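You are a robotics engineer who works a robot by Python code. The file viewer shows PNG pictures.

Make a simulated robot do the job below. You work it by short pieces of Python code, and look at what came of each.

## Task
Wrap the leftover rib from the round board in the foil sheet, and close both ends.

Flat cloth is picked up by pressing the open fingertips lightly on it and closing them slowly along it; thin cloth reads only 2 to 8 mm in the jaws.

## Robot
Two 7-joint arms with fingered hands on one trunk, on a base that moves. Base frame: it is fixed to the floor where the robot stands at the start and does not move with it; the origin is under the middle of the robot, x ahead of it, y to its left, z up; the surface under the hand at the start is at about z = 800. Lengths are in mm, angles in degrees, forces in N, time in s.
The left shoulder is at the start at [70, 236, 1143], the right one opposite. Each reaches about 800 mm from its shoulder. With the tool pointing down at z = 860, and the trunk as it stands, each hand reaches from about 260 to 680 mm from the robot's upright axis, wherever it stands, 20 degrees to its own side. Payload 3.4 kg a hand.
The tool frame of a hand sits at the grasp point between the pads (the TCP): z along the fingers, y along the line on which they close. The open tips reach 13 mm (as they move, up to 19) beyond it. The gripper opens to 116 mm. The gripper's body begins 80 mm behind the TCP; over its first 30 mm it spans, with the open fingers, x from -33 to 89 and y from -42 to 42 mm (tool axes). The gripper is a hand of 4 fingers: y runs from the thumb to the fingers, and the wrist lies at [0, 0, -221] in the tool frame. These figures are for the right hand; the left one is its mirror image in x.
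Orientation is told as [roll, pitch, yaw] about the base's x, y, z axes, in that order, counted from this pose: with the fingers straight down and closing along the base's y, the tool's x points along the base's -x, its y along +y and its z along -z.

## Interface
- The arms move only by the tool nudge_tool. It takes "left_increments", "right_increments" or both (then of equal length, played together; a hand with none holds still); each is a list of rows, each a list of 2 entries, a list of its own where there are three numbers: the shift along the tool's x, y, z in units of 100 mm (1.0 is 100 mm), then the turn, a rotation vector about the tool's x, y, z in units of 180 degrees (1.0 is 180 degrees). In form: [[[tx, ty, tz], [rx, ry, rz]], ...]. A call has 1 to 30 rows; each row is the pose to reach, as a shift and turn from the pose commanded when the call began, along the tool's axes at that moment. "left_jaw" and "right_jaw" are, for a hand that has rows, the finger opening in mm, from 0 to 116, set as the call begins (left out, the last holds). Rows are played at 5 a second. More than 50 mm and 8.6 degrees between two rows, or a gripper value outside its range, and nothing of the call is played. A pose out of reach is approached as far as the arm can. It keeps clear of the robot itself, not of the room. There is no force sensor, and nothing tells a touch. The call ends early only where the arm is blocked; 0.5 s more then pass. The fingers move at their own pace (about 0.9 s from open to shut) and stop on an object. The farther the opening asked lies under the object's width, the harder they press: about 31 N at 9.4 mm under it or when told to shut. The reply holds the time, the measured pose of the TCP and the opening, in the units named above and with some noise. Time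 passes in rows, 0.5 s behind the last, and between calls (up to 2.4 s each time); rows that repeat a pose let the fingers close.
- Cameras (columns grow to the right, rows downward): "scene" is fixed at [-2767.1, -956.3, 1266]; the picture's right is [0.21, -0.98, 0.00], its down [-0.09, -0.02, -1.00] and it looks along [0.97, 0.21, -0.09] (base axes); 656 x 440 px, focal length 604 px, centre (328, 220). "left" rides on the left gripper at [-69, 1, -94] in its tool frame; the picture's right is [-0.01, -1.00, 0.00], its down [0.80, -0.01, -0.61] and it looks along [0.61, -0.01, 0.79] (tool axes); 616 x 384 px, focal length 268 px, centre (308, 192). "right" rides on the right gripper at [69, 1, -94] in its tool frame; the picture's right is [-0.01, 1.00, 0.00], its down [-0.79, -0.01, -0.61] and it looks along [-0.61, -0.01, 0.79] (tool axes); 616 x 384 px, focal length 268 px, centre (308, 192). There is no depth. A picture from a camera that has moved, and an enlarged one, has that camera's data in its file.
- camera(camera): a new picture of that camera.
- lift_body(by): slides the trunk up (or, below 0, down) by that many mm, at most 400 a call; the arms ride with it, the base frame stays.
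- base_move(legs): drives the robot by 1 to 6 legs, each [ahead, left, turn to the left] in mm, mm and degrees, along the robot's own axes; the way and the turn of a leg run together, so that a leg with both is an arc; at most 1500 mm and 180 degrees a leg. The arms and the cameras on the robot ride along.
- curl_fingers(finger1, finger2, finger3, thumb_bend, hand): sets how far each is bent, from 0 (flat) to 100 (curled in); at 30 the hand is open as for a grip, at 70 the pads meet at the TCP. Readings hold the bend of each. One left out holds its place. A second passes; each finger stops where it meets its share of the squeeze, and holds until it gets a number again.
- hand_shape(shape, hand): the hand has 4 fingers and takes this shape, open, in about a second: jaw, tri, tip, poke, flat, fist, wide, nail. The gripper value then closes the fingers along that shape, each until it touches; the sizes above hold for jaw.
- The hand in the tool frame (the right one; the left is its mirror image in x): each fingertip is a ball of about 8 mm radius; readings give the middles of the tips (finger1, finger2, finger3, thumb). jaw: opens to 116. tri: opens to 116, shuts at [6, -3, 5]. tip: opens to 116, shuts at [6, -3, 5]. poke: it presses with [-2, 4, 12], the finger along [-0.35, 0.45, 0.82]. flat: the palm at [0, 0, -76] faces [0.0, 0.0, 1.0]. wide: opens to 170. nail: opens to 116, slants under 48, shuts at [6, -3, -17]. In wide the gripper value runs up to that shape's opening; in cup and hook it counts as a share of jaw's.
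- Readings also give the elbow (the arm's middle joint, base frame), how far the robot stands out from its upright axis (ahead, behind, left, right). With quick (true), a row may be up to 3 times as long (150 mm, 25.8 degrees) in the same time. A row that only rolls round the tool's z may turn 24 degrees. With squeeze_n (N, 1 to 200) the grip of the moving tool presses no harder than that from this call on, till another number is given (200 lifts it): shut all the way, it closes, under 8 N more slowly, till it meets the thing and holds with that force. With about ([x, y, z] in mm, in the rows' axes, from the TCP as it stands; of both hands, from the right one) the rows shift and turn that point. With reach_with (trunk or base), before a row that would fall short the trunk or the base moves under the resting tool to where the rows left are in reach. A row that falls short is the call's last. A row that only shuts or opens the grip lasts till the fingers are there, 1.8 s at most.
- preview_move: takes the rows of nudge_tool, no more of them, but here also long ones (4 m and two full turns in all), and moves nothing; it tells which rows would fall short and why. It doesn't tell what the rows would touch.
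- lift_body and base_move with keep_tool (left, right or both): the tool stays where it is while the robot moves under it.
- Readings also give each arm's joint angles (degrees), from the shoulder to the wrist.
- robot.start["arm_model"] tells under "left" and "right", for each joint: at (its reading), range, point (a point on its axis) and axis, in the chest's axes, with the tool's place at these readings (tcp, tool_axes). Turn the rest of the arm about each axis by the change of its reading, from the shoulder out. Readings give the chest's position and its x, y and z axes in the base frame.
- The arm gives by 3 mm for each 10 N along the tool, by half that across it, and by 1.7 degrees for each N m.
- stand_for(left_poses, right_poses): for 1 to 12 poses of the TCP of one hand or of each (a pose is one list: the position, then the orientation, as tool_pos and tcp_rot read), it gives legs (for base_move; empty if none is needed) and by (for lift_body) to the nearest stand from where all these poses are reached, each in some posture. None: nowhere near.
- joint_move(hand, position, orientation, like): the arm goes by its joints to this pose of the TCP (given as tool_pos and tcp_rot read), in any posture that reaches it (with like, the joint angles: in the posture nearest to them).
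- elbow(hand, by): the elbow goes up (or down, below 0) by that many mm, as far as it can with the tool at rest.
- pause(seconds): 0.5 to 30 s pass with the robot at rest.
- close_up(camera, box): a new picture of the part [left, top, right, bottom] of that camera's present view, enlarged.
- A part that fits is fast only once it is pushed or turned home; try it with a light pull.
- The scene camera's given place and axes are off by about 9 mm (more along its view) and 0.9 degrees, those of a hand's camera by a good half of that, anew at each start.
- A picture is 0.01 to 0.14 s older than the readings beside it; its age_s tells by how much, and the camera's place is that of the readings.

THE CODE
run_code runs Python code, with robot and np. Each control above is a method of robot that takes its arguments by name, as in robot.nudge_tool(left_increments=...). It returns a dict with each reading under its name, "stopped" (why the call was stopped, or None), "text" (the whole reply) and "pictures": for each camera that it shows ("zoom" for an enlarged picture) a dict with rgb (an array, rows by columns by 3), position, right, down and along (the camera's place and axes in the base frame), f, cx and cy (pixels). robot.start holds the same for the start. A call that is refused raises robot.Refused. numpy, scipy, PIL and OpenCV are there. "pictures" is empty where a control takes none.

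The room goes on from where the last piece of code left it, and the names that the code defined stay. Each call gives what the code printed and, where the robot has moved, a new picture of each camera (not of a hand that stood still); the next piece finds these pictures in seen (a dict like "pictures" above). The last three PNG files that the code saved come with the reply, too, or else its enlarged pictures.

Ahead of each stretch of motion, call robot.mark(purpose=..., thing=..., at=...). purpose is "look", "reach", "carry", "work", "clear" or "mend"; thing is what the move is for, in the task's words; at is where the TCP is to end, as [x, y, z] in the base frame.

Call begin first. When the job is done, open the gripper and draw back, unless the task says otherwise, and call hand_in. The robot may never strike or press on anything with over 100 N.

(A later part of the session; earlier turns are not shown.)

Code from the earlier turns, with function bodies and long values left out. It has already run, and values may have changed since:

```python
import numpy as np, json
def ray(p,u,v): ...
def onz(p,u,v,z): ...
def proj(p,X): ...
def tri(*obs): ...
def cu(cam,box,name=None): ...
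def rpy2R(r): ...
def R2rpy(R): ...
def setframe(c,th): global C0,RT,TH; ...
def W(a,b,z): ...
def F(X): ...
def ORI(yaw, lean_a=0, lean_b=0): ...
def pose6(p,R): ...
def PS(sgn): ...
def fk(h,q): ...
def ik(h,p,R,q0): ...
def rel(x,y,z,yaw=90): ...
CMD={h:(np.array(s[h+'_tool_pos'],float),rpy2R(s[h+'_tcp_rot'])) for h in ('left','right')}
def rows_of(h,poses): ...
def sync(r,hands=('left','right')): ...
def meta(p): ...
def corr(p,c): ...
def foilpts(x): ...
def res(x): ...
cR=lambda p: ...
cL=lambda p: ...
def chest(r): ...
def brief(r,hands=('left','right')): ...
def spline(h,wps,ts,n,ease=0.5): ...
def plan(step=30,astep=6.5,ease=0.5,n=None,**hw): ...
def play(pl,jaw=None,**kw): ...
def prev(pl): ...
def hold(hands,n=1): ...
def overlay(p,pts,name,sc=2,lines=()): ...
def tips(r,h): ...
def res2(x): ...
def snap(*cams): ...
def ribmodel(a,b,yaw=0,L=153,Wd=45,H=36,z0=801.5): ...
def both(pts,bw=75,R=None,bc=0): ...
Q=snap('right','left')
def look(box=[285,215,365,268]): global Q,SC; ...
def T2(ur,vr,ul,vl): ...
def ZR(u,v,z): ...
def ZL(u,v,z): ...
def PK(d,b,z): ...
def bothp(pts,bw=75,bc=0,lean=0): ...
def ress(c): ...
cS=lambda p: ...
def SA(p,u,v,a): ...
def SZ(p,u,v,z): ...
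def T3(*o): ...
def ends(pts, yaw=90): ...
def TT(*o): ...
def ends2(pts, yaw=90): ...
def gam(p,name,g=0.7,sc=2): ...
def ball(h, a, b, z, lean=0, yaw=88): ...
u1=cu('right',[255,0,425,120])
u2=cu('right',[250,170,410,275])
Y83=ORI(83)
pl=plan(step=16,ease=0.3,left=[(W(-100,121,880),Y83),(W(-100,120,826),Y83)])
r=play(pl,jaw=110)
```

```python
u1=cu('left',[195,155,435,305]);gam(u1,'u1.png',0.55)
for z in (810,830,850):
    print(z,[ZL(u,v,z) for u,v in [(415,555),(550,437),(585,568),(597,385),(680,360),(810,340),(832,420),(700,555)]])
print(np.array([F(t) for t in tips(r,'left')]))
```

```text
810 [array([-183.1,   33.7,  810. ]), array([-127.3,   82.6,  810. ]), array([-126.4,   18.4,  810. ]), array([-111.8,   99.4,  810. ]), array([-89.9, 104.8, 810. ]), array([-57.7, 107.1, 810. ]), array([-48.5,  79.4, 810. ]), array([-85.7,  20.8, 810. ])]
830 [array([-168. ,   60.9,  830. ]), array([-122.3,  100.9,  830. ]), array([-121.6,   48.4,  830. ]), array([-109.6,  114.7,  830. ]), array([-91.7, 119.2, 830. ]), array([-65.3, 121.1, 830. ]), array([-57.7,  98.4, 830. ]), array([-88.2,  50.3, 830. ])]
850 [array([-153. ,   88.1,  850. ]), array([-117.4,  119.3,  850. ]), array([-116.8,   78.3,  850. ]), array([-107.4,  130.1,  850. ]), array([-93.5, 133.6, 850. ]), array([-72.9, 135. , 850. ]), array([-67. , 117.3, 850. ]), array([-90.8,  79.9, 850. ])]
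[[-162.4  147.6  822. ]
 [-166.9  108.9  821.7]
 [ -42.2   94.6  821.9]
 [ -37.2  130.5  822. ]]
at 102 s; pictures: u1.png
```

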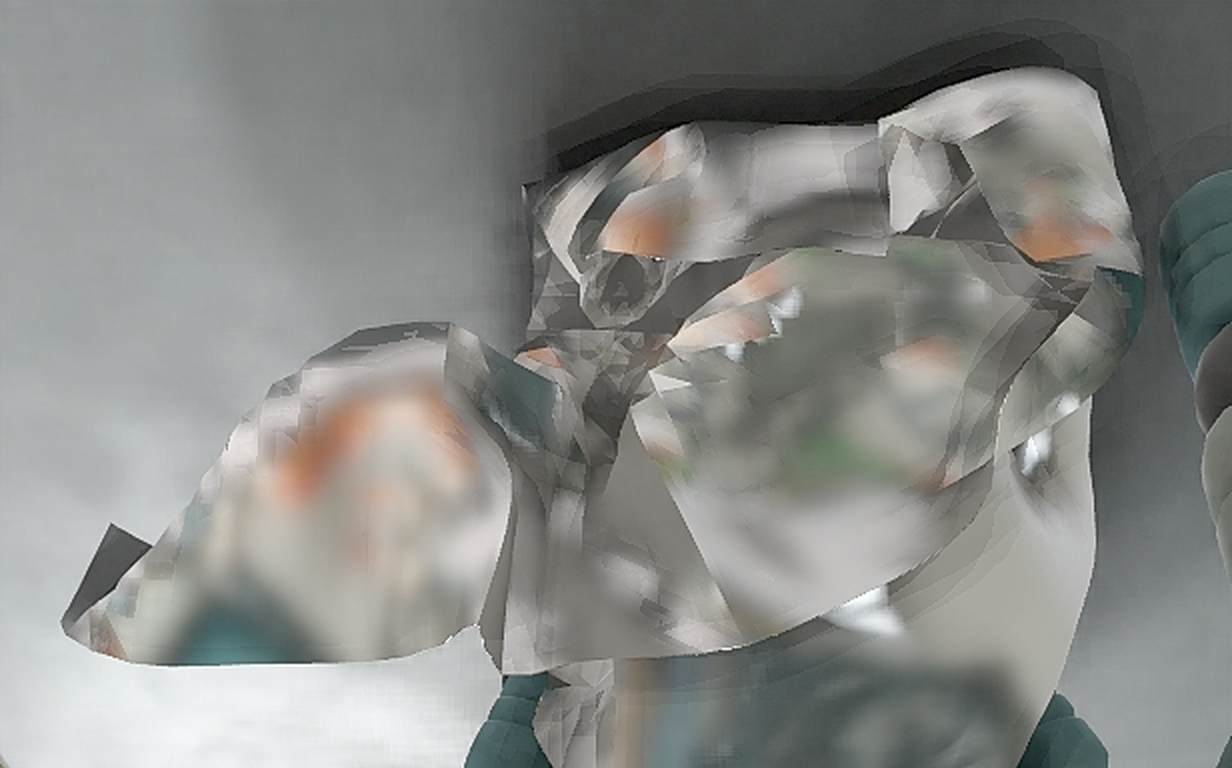

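```python
pl=plan(n=4,ease=0.3,left=[(W(-84,114,823),Y83)])
pl['left']+=[pl['left'][-1]]*5
r=play(pl,jaw=0,squeeze_n=7);brief(r);look([280,225,350,265])
```

```text
t 106.6 stopped None
left base [451.1 -11.9 822.5] foil [-85.8 114.6 822.5] rot [-0.1, 0.1, 75.9] w 46.0 err [-1.7  0.8 -0.5] 
   bend [49.0, 54.0, 51.0, 57.0] tips [[-19.2, 38.4, 4.7], [19.2, 31.1, 4.6], [18.7, -34.6, 4.5], [-18.3, -27.3, 5.1]] 
   q [90.2, 43.1, -110.1, 129.6, -103.1, 74.6, 81.5] elbow [448.8, 281.7, 1133.2]
right base [ 430.2 -131.   820.1] foil [-91.6  -6.2 820.1] rot [0.1, 0.4, 75.9] w 43.9 err [-0.8 -1.1 -0.9] 
   bend [54.0, 56.0, 55.0, 55.0] tips [[19.4, 31.5, 4.3], [-19.1, 29.3, 3.9], [-18.1, -30.1, 4.2], [19.3, -28.6, 3.2]] 
   q [81.8, 20.6, -101.3, 116.2, -103.3, 81.0, 104.0] elbow [400.6, -429.5, 1096.3]
at 108 s; pictures: scene, left, right.png, left.png, s.png
```

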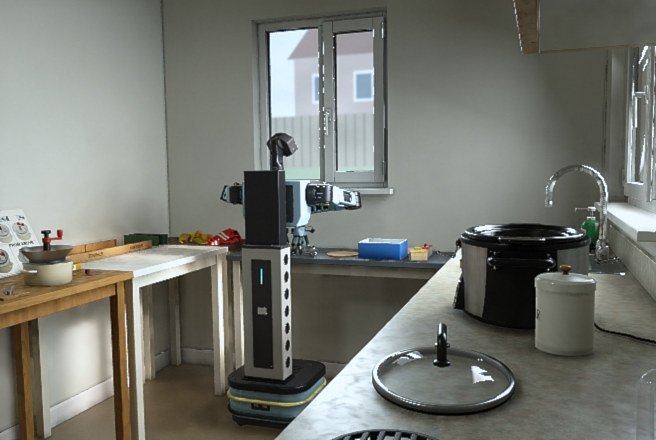

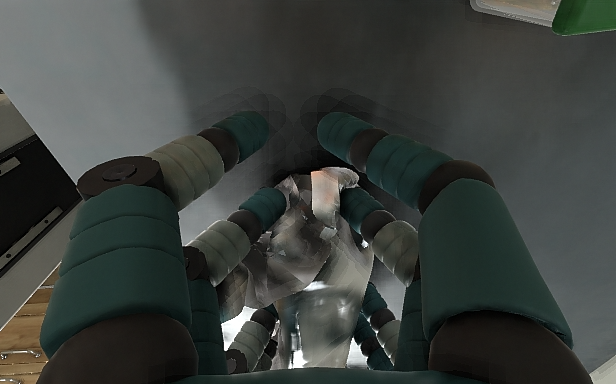

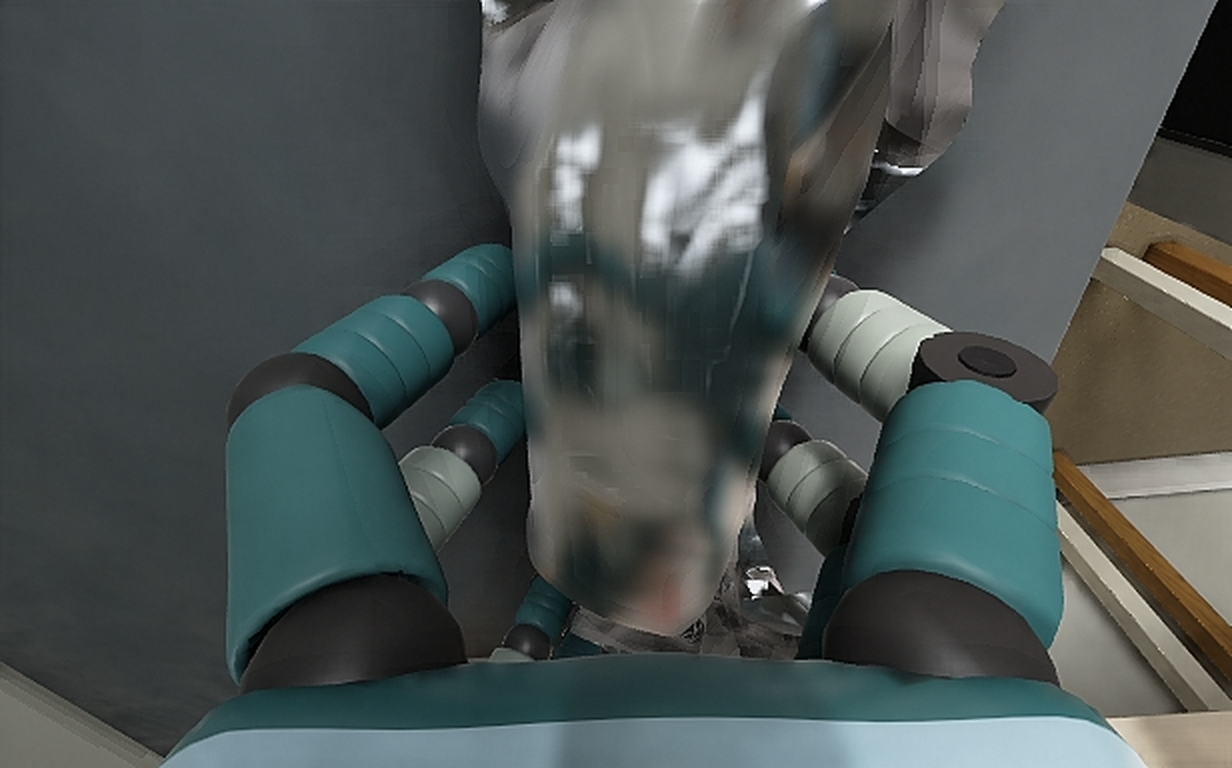

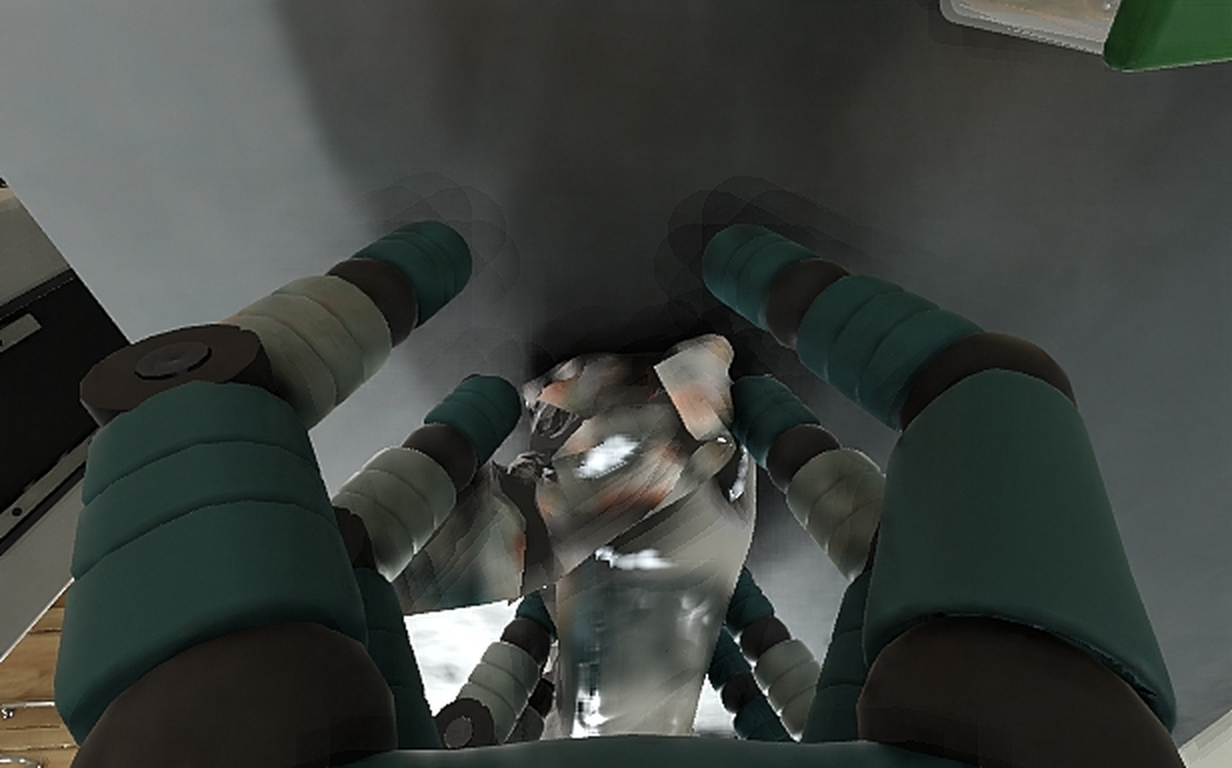

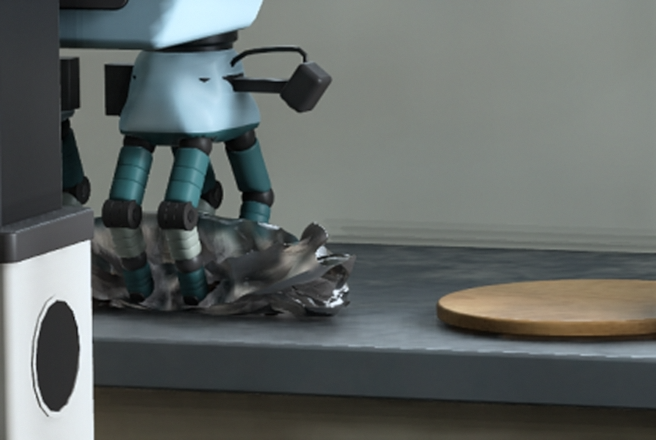

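```python
r=robot.camera(camera='left');brief(r,('left',));Q['left']=r['pictures']['left'];overlay(Q['left'],[],'left.png')
u1=cu('left',[205,155,425,320]);gam(u1,'u1.png',0.55)
```

```text
Traceback (most recent call last):
  File "code70", line 2, in <module>
    r=robot.camera(camera='left');brief(r,('left',));Q['left']=r['pictures']['left'];overlay(Q['left'],[],'left.png')
                                  ~~~~~^^^^^^^^^^^^^
  File "code13", line 3, in brief
    print('t',r['time'],'stopped',r['stopped'])
              ~^^^^^^^^
KeyError: 'time'
at 110 s; pictures: none, as the robot has not moved
```

```python
Q['left']=r['pictures']['left'];overlay(Q['left'],[],'left.png')
u1=cu('left',[205,155,425,320]);gam(u1,'u1.png',0.55)
```

```text
at 113 s; pictures: left.png, u1.png
```

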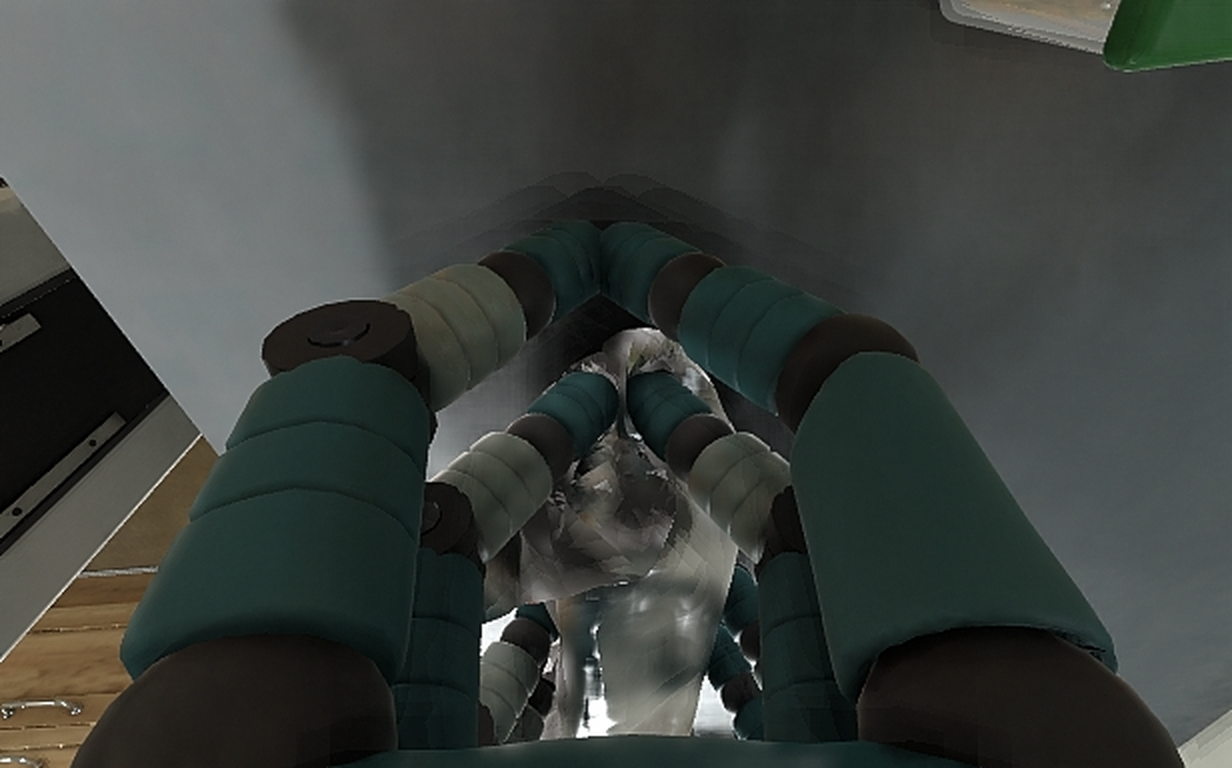

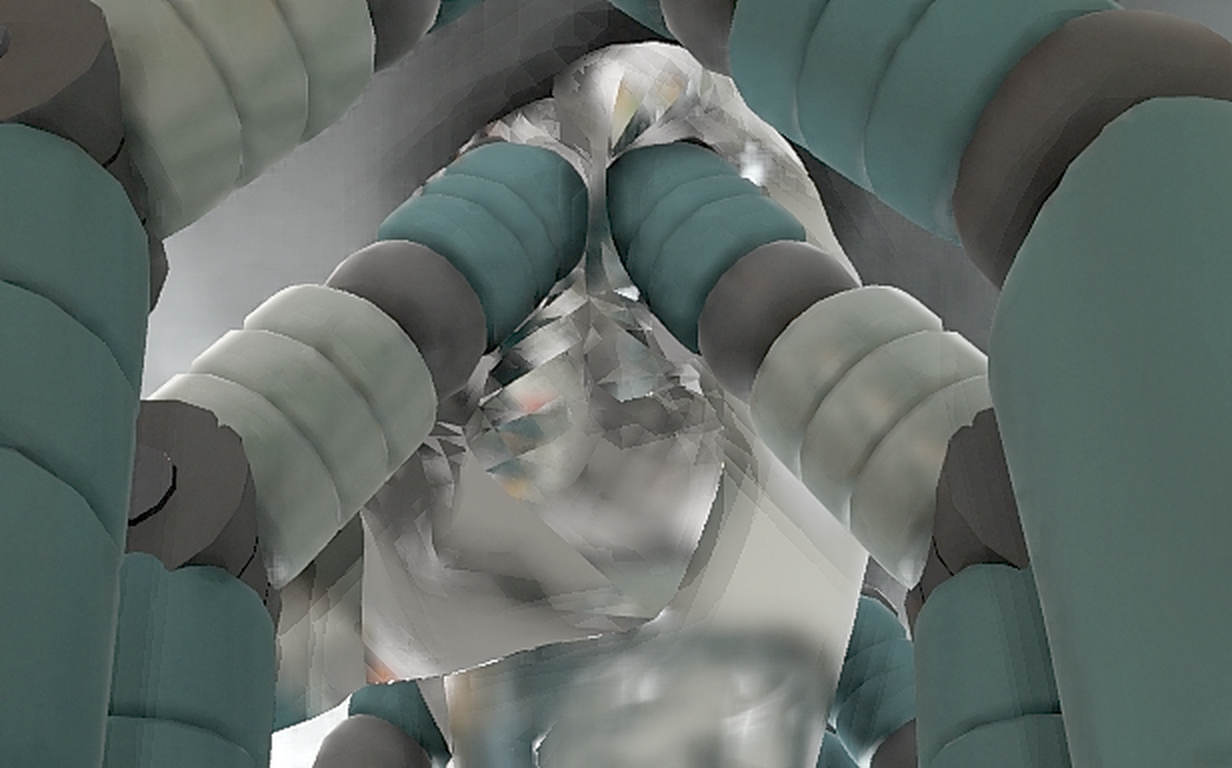

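```python
pl=plan(step=14,astep=5,ease=0.3,left=[ball('left',-87,104,830,0,83),ball('left',-90,102,872,-5,83),ball('left',-94,76,878,-16,83),ball('left',-96,63,858,-18,83)])
pl['left']=[CMD['left']]+pl['left']
print(prev(pl))
r=play(pl,jaw=20);brief(r,('left',));look([280,225,350,265])
```

```text
every row is in reach
left fingertips at the last pose, as now bent (base frame): [[434.0, -25.0, 845.0], [427.0, -61.0, 856.0], [442.0, -65.0, 857.0], [444.0, -28.0, 847.0]]
t 118.0 stopped None
left base [437.7 -42.9 859.1] foil [-95.2  82.2 859.1] rot [-2.2, 18.1, 75.4] w 19.8 err [-1.6 -0.1  2.2] 
   bend [63.0, 63.0, 63.0, 63.0] tips [[-19.5, 17.8, 6.1], [19.2, 18.1, 5.2], [19.0, -18.0, 5.1], [-18.2, -17.8, 5.1]] 
   q [87.7, 54.4, -103.9, 136.1, -100.2, 62.1, 75.4] elbow [416.3, 323.9, 1126.6]
at 119 s; pictures: scene, left, right.png, left.png, s.png
```

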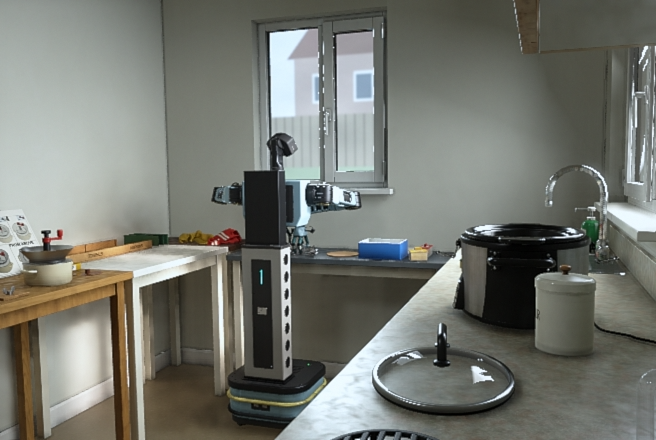

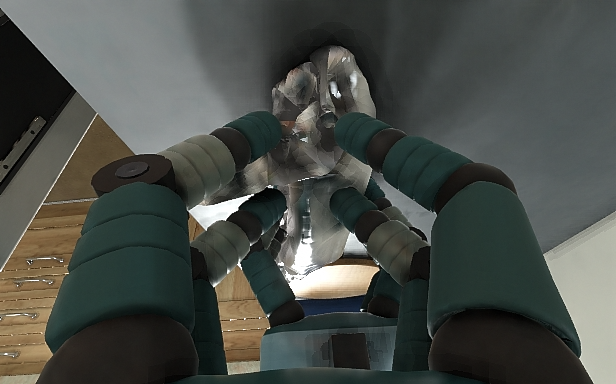

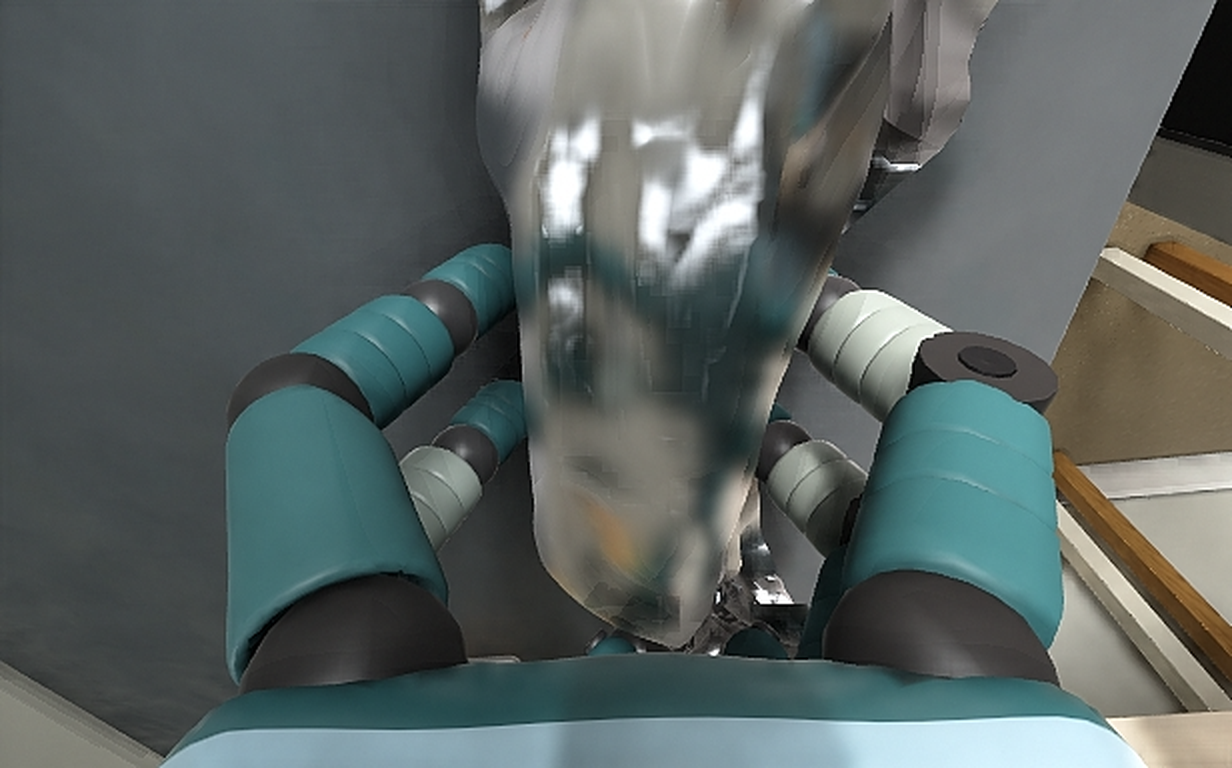

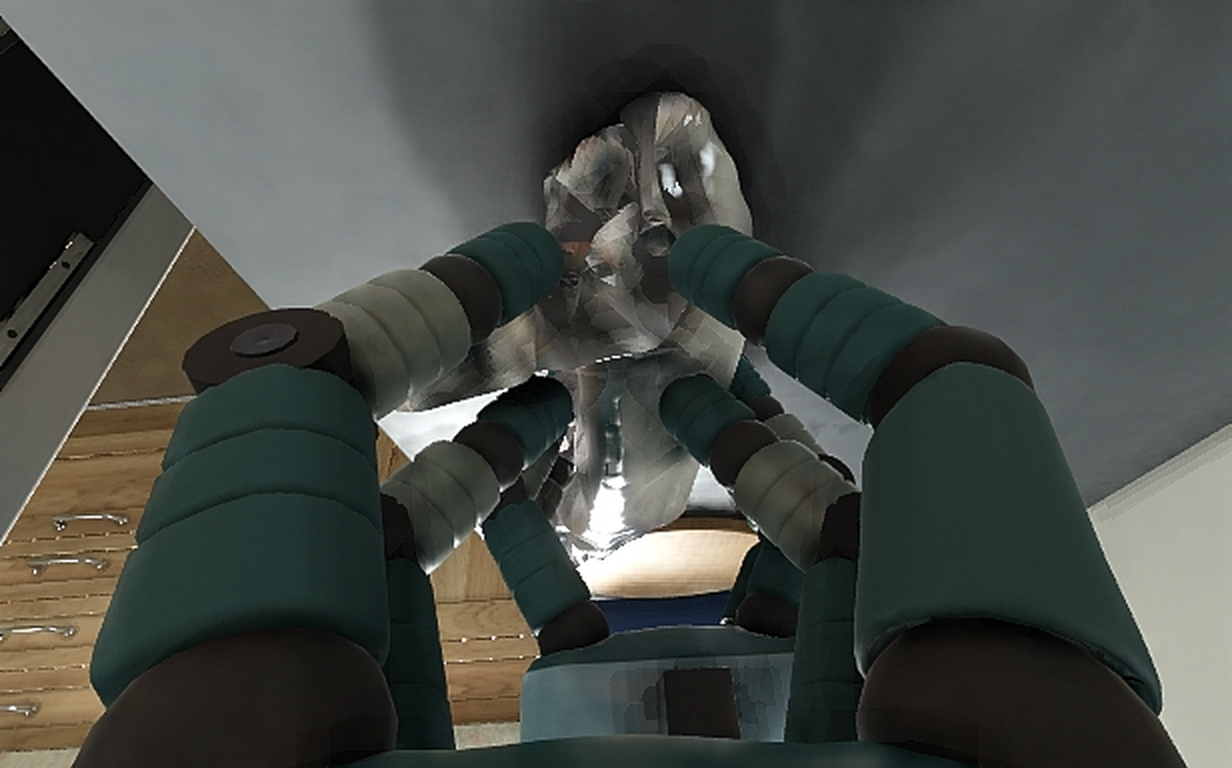

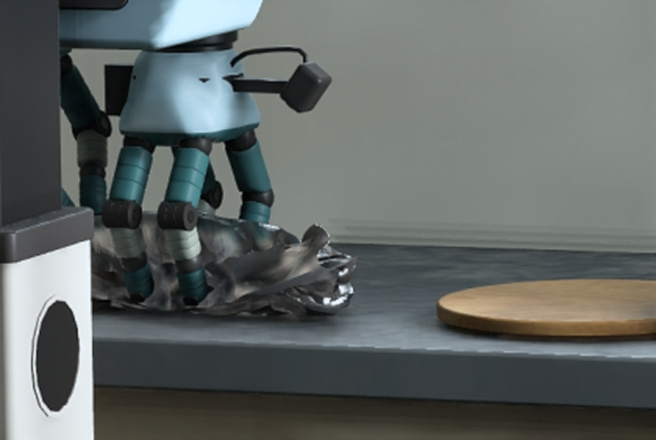

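```python
u1=cu('left',[240,40,400,200]);gam(u1,'before.png',0.55)
pl=plan(step=8,astep=4,ease=0.3,left=[ball('left',-95,72,852,-16,83),ball('left',-93,88,846,-11,83),ball('left',-91,99,832,-5,83),ball('left',-90,101,816,0,83)])
r=play(pl);brief(r,('left',))
Q=snap('right','left');overlay(Q['left'],[],'left.png')
u1=cu('left',[190,150,420,320]);gam(u1,'u1.png',0.55)
```

```text
t 124.1 stopped None
left base [449.4  -7.3 821.1] foil [-88.1 119.  821.1] rot [-0.2, 0.0, 75.7] w 19.9 err [-0.5 -0.8  0.1] 
   bend [63.0, 63.0, 63.0, 63.0] tips [[-19.5, 17.8, 6.1], [19.2, 18.1, 5.2], [19.0, -18.0, 5.1], [-18.2, -17.8, 5.1]] 
   q [87.0, 44.6, -108.7, 129.9, -105.7, 75.4, 80.9] elbow [445.9, 288.3, 1129.7]
at 125 s; pictures: scene, left, before.png, left.png, u1.png
```

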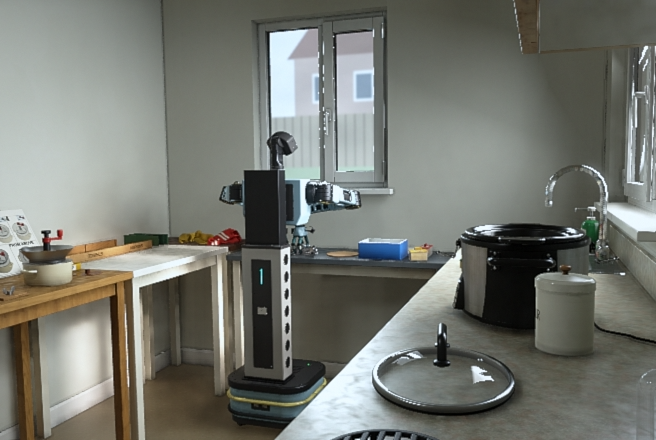

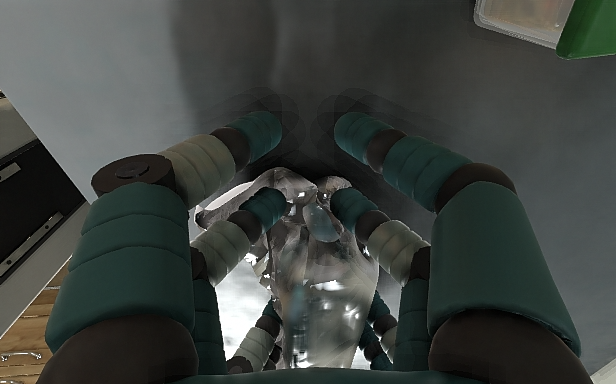

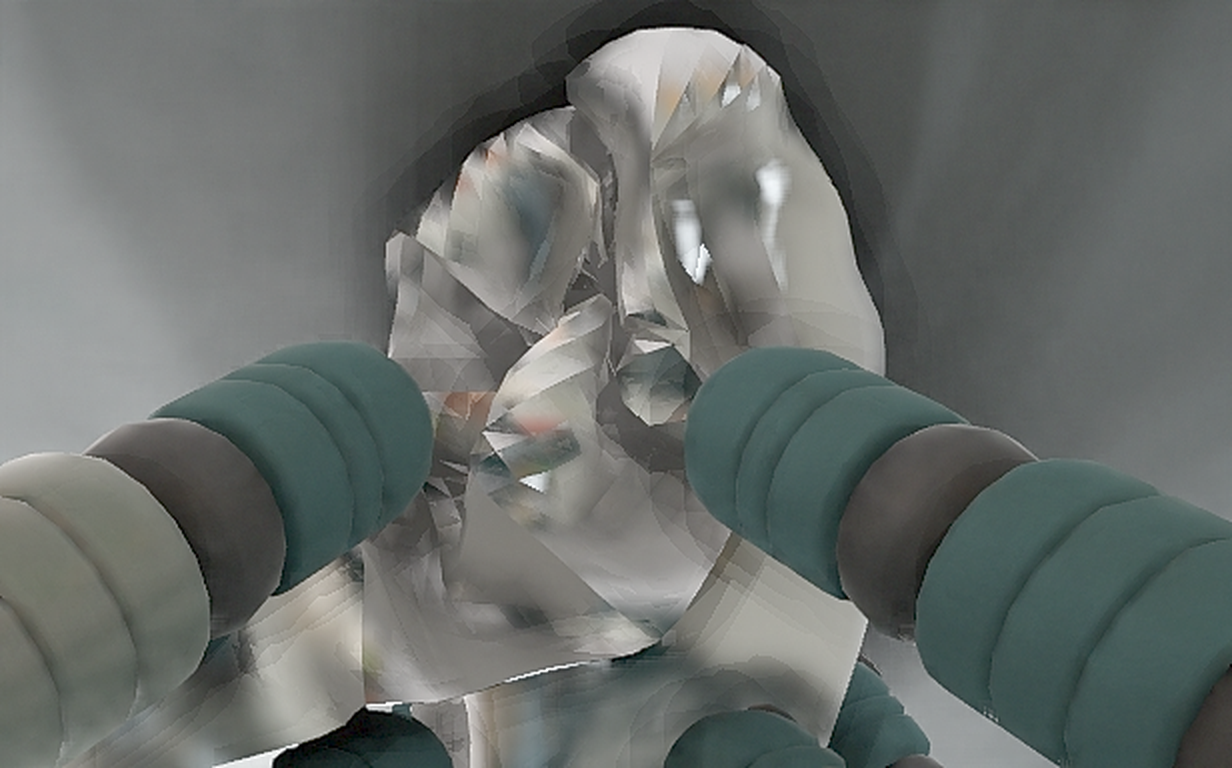

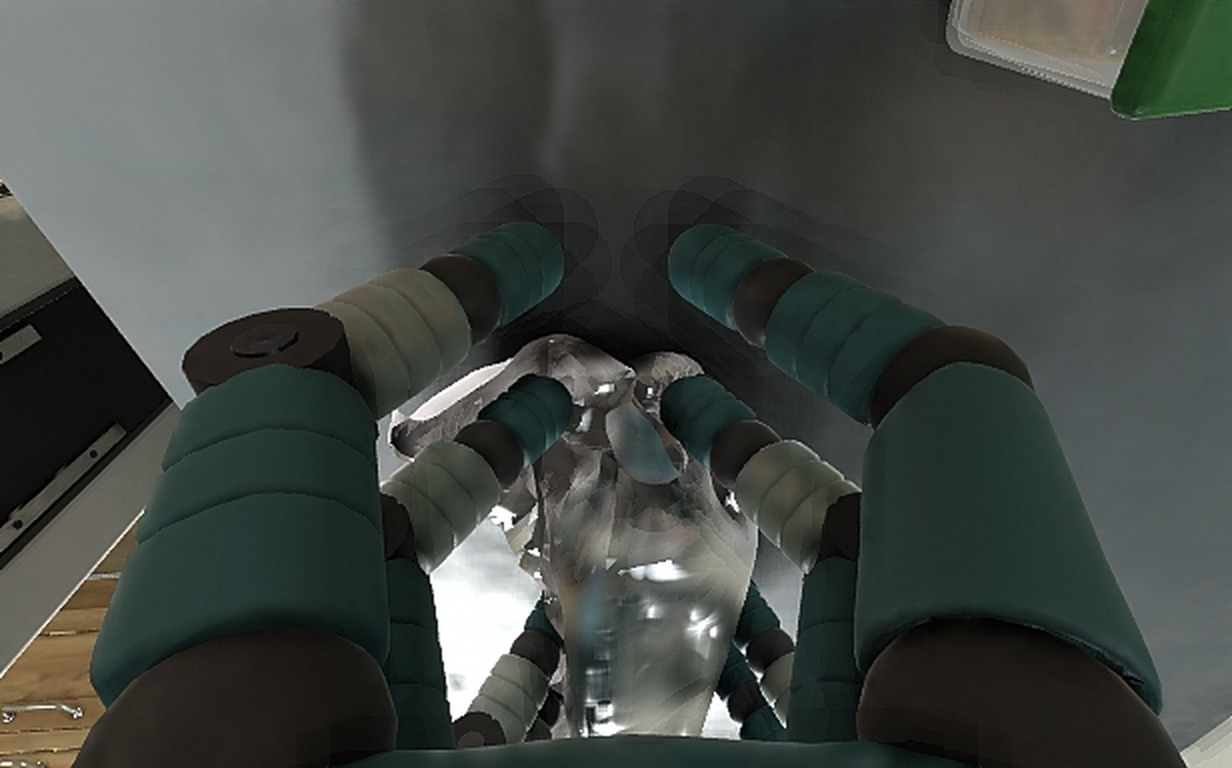

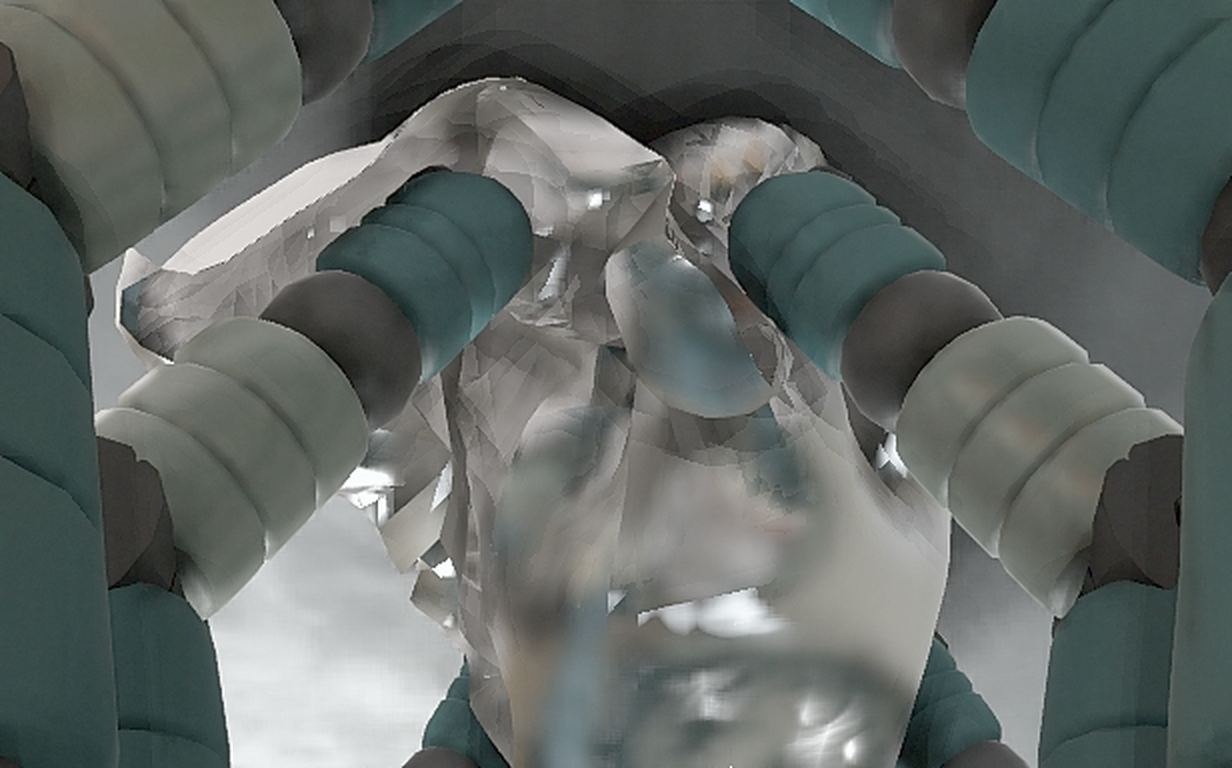

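```python
robot.mark(purpose='work',thing='crimp the right end of the foil shut',at=W(-104,-116,823).tolist())
pl=plan(n=5,ease=0.3,right=[(W(-92,-6,892),Y83)],left=[(W(-88,121,885),Y83)])
pl['right']=[CMD['right']]*2+pl['right'];pl['left']=pl['left']+[(W(-88,121,887),Y83)]*2
r=play(pl,jaw={'right':100})
pl=plan(step=24,ease=0.4,right=[(W(-100,-70,900),Y83),(W(-110,-125,896),Y83)],left=[(W(-88,60,895),Y83),(W(-90,4,880),Y83)])
print(prev(pl))
r=play(pl,jaw={'left':92});brief(r);look([280,225,350,265])
```

```text
every row is in reach
left fingertips at the last pose, as now bent (base frame): [[419.0, -99.0, 875.0], [410.0, -135.0, 875.0], [445.0, -144.0, 875.0], [454.0, -108.0, 875.0]]
right fingertips at the last pose, as now bent (base frame): [[336.0, -251.0, 892.0], [345.0, -214.0, 891.0], [458.0, -242.0, 891.0], [448.0, -279.0, 892.0]]
t 128.5 stopped None
left base [ 433.  -121.6  880.3] foil [-90.    3.5 880.3] rot [-0.1, -0.1, 75.7] w 92.2 err [-0.1 -0.5  0.3] 
   bend [39.0, 39.0, 39.0, 38.0] tips [[-18.7, 53.4, 4.9], [18.8, 53.2, 4.6], [18.9, -53.7, 4.3], [-18.5, -53.6, 5.3]] 
   q [90.3, 20.2, -99.2, 118.3, -94.3, 81.9, 91.6] elbow [482.3, 175.4, 1146.8]
right base [ 397.2 -246.9  897.1] foil [-109.8 -125.3  897.1] rot [0.0, 0.1, 75.9] w 98.8 err [ 0.2 -0.3  1.1] 
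   bend [36.0, 36.0, 36.0, 36.0] tips [[19.3, 58.3, 4.1], [-19.2, 57.6, 4.8], [-19.3, -58.9, 4.9], [19.2, -58.1, 3.6]] 
   q [87.3, 50.3, -94.8, 138.5, -96.4, 86.7, 95.2] elbow [321.1, -539.5, 1137.7]
at 128 s; pictures: scene, right, left, right.png, left.png, s.png
```

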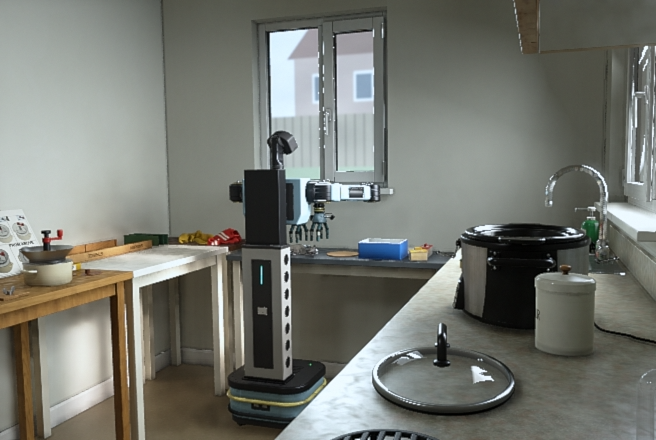

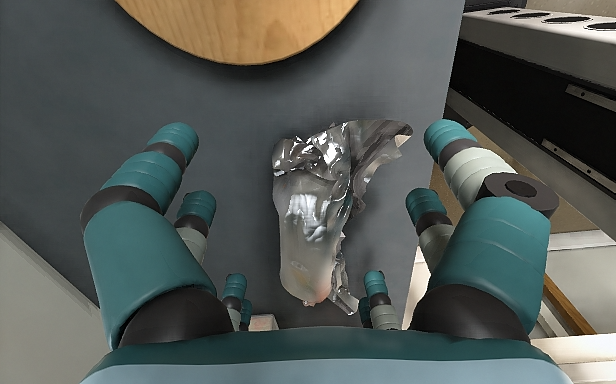

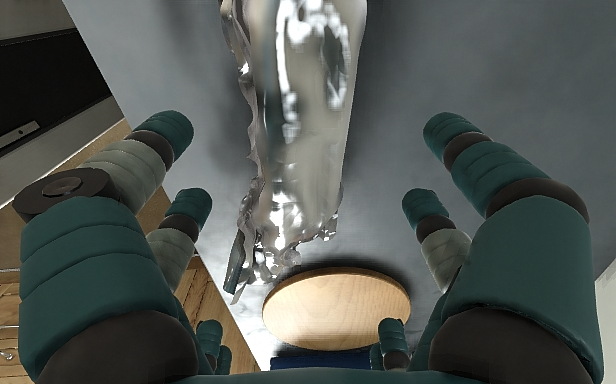

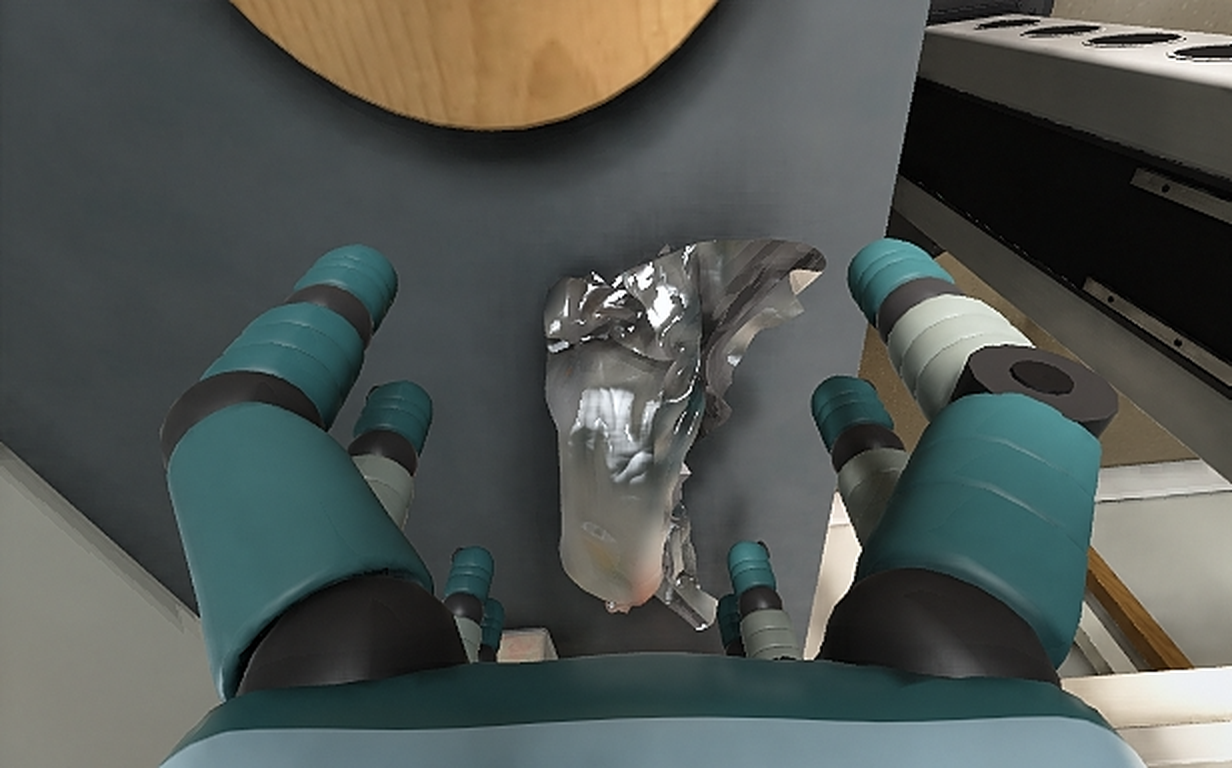

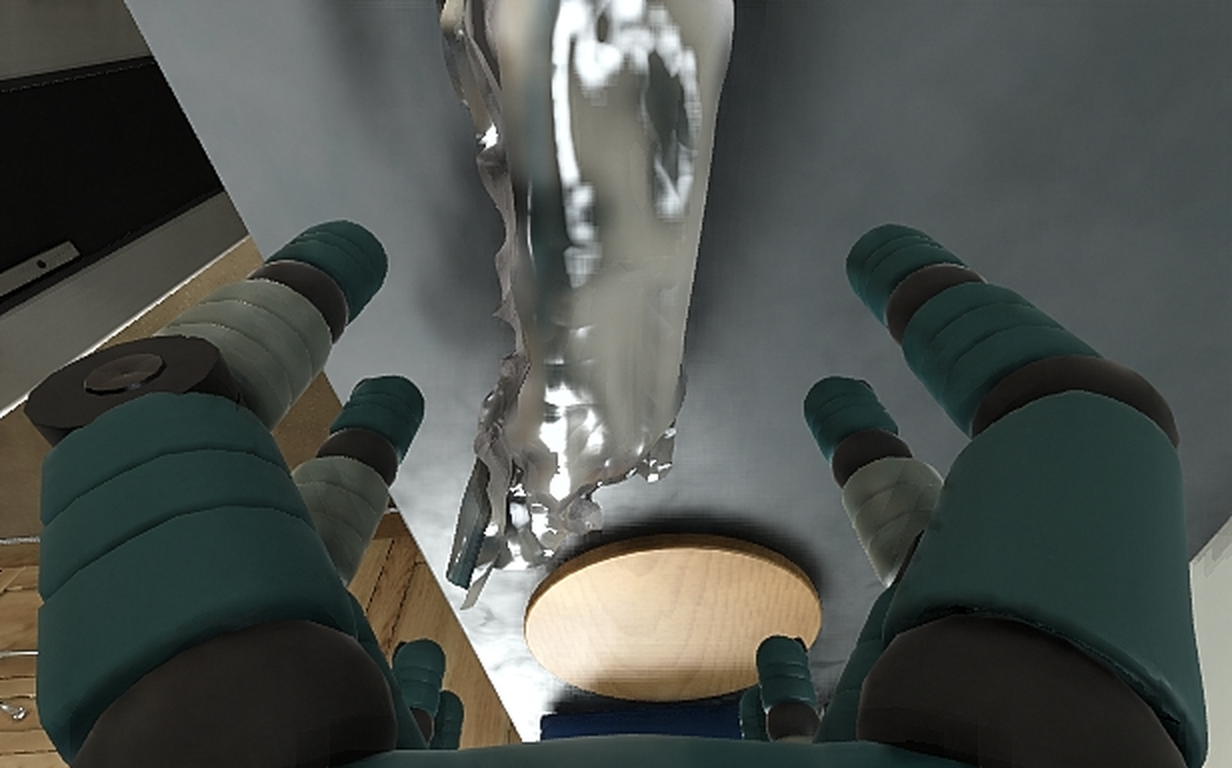

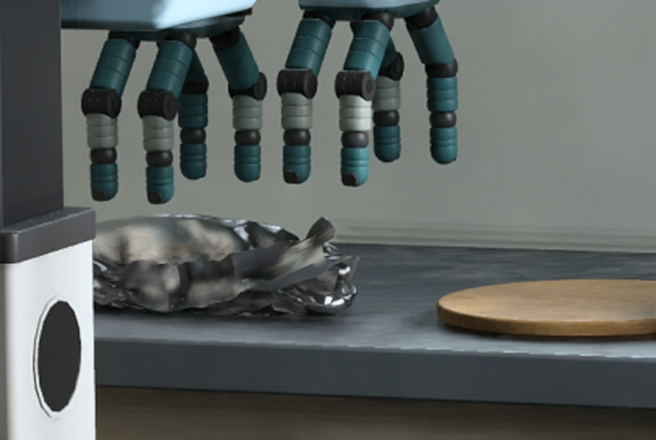

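```python
print('wing tip',T3(('r',826,262),('l',465,607),('s',322,218)),T3(('r',803,312),('l',450,578)))
print('wing root',T3(('r',697,243),('s',358,258)),T3(('r',665,247),('s',355,298)))
for z in (810,830,850):
    print(z,[ZR(u,v,z) for u,v in [(548,292),(545,345),(595,273),(665,247),(697,243),(780,238),(826,262),(735,365),(730,410),(600,345),(560,470)]])
u1=cu('right',[255,105,425,225]);gam(u1,'u1.png',0.6)
sA=cu('scene',[288,240,325,262]);gam(sA,'sA.png',0.55)
```

```text
wing tip (array([-167.4, -122.2,  861.6]), array([6.1, 2.3, 7. ])) (array([-166.2, -109. ,  855.5]), array([2.1, 2.1]))
wing root (array([-134.9, -126.7,  837.5]), array([1.5, 1.5])) (array([-125.4, -118.7,  813.8]), array([0.8, 0.8]))
810 [array([ -79.1, -103.3,  810. ]), array([-72.9, -79. , 810. ]), array([ -98.5, -109. ,  810. ]), array([-125.9, -116.1,  810. ]), array([-137.7, -116.2,  810. ]), array([-168.3, -114.3,  810. ]), array([-186.4, -102.3,  810. ]), array([-152.6,  -58.1,  810. ]), array([-150.7,  -32.3,  810. ]), array([-95.8, -76. , 810. ]), array([-65.2,  -3.3, 810. ])]
830 [array([ -82.9, -113.5,  830. ]), array([-77.4, -91.8, 830. ]), array([-100.2, -118.6,  830. ]), array([-124.7, -125. ,  830. ]), array([-135.3, -125.1,  830. ]), array([-162.6, -123.3,  830. ]), array([-178.8, -112.7,  830. ]), array([-148.6,  -73.1,  830. ]), array([-146.9,  -50.1,  830. ]), array([-97.9, -89.1, 830. ]), array([-70.5, -24.2, 830. ])]
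850 [array([ -86.7, -123.8,  850. ]), array([ -81.8, -104.6,  850. ]), array([-102. , -128.3,  850. ]), array([-123.5, -133.9,  850. ]), array([-132.9, -133.9,  850. ]), array([-157. , -132.4,  850. ]), array([-171.2, -123. ,  850. ]), array([-144.6,  -88.1,  850. ]), array([-143.1,  -67.9,  850. ]), array([ -99.9, -102.3,  850. ]), array([-75.8, -45. , 850. ])]
at 128 s; pictures: u1.png, sA.png
```

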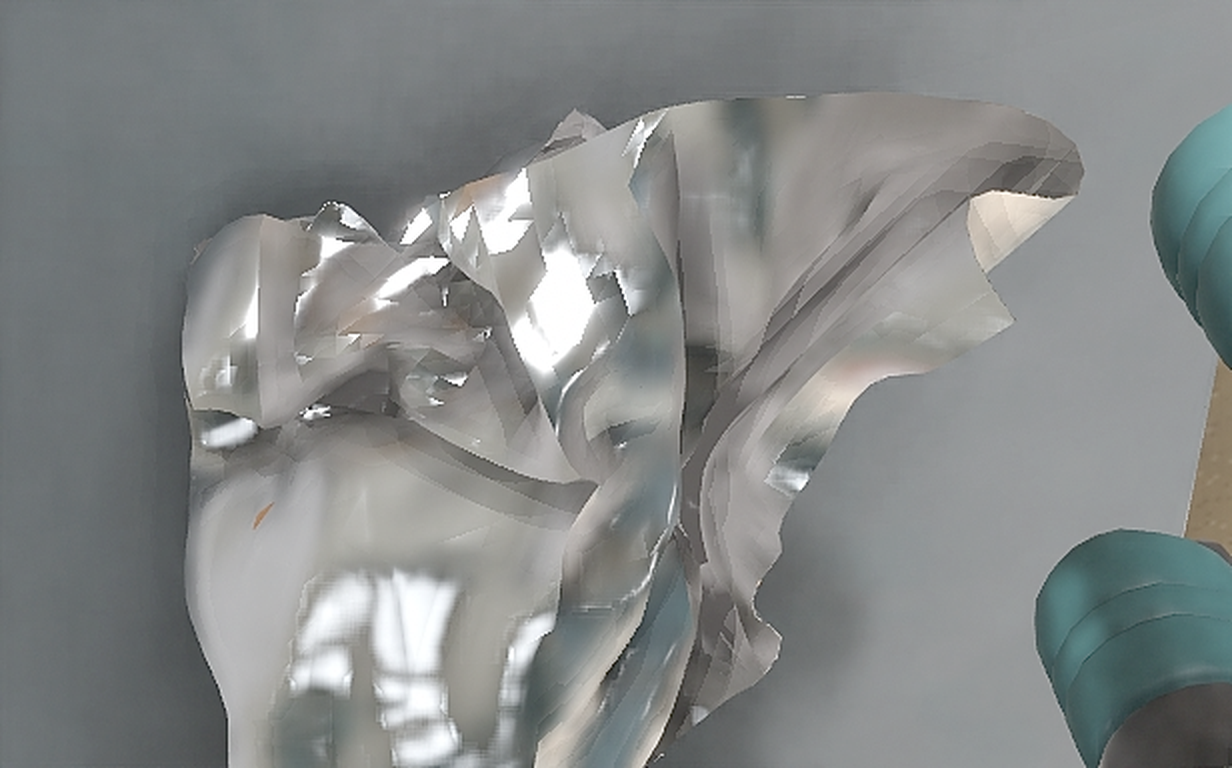

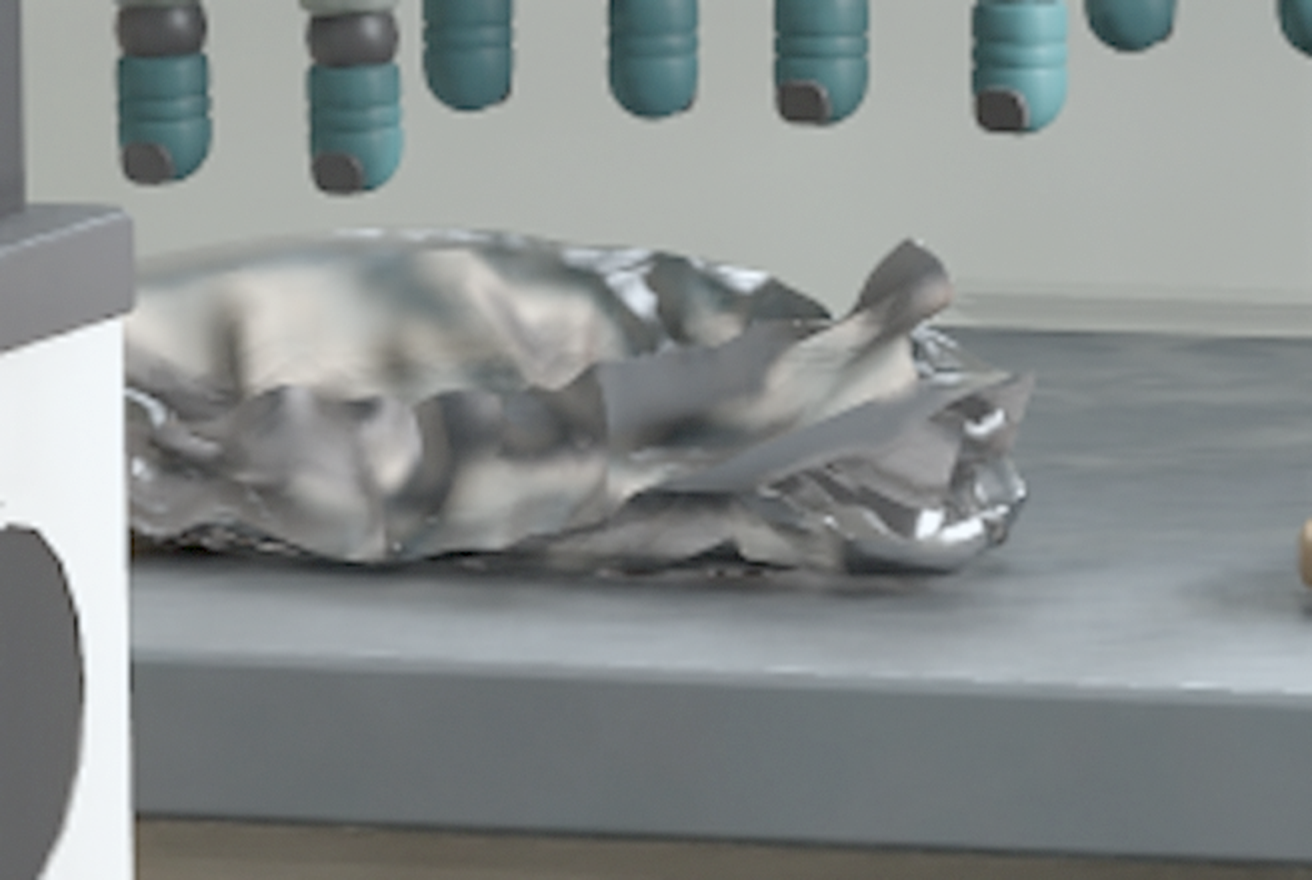

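```python
pl=plan(step=14,ease=0.3,left=[(W(-90,3,822),Y83)],right=[(W(-97,-128,880),Y83)])
r=play(pl)
pl=plan(step=11,ease=0.3,right=[(W(-96,-128,852),Y83),(W(-95,-126,835),Y83),(W(-92,-123,821),Y83)])
pl['right']=[CMD['right']]*2+pl['right'];pl['left']=[CMD['left']]*len(pl['right'])
r=play(pl,jaw={'left':42},squeeze_n=8);brief(r);look([280,225,350,265])
```

```text
t 133.8 stopped None
left base [ 431.5 -122.4  821.3] foil [-91.4   2.5 821.3] rot [-0.2, 0.0, 75.7] w 43.7 err [-1.4 -0.3 -0.7] 
   bend [56.0, 54.0, 55.0, 55.0] tips [[-18.8, 28.0, 4.1], [19.3, 31.5, 5.1], [18.7, -29.2, 4.9], [-17.3, -30.0, 4.6]] 
   q [84.6, 18.7, -105.3, 114.9, -102.4, 76.8, 91.7] elbow [483.9, 169.8, 1120.0]
right base [ 415.1 -246.1  821.2] foil [ -92.1 -122.3  821.2] rot [0.1, 0.1, 75.9] w 98.8 err [-0.1  0.8  0.2] 
   bend [36.0, 36.0, 36.0, 36.0] tips [[19.3, 58.3, 4.1], [-18.7, 58.4, 4.1], [-19.3, -58.9, 4.9], [19.2, -58.1, 3.6]] 
   q [78.7, 47.1, -101.7, 130.2, -109.2, 80.1, 92.3] elbow [326.3, -530.4, 1105.6]
at 135 s; pictures: scene, right, left, right.png, left.png, s.png
```

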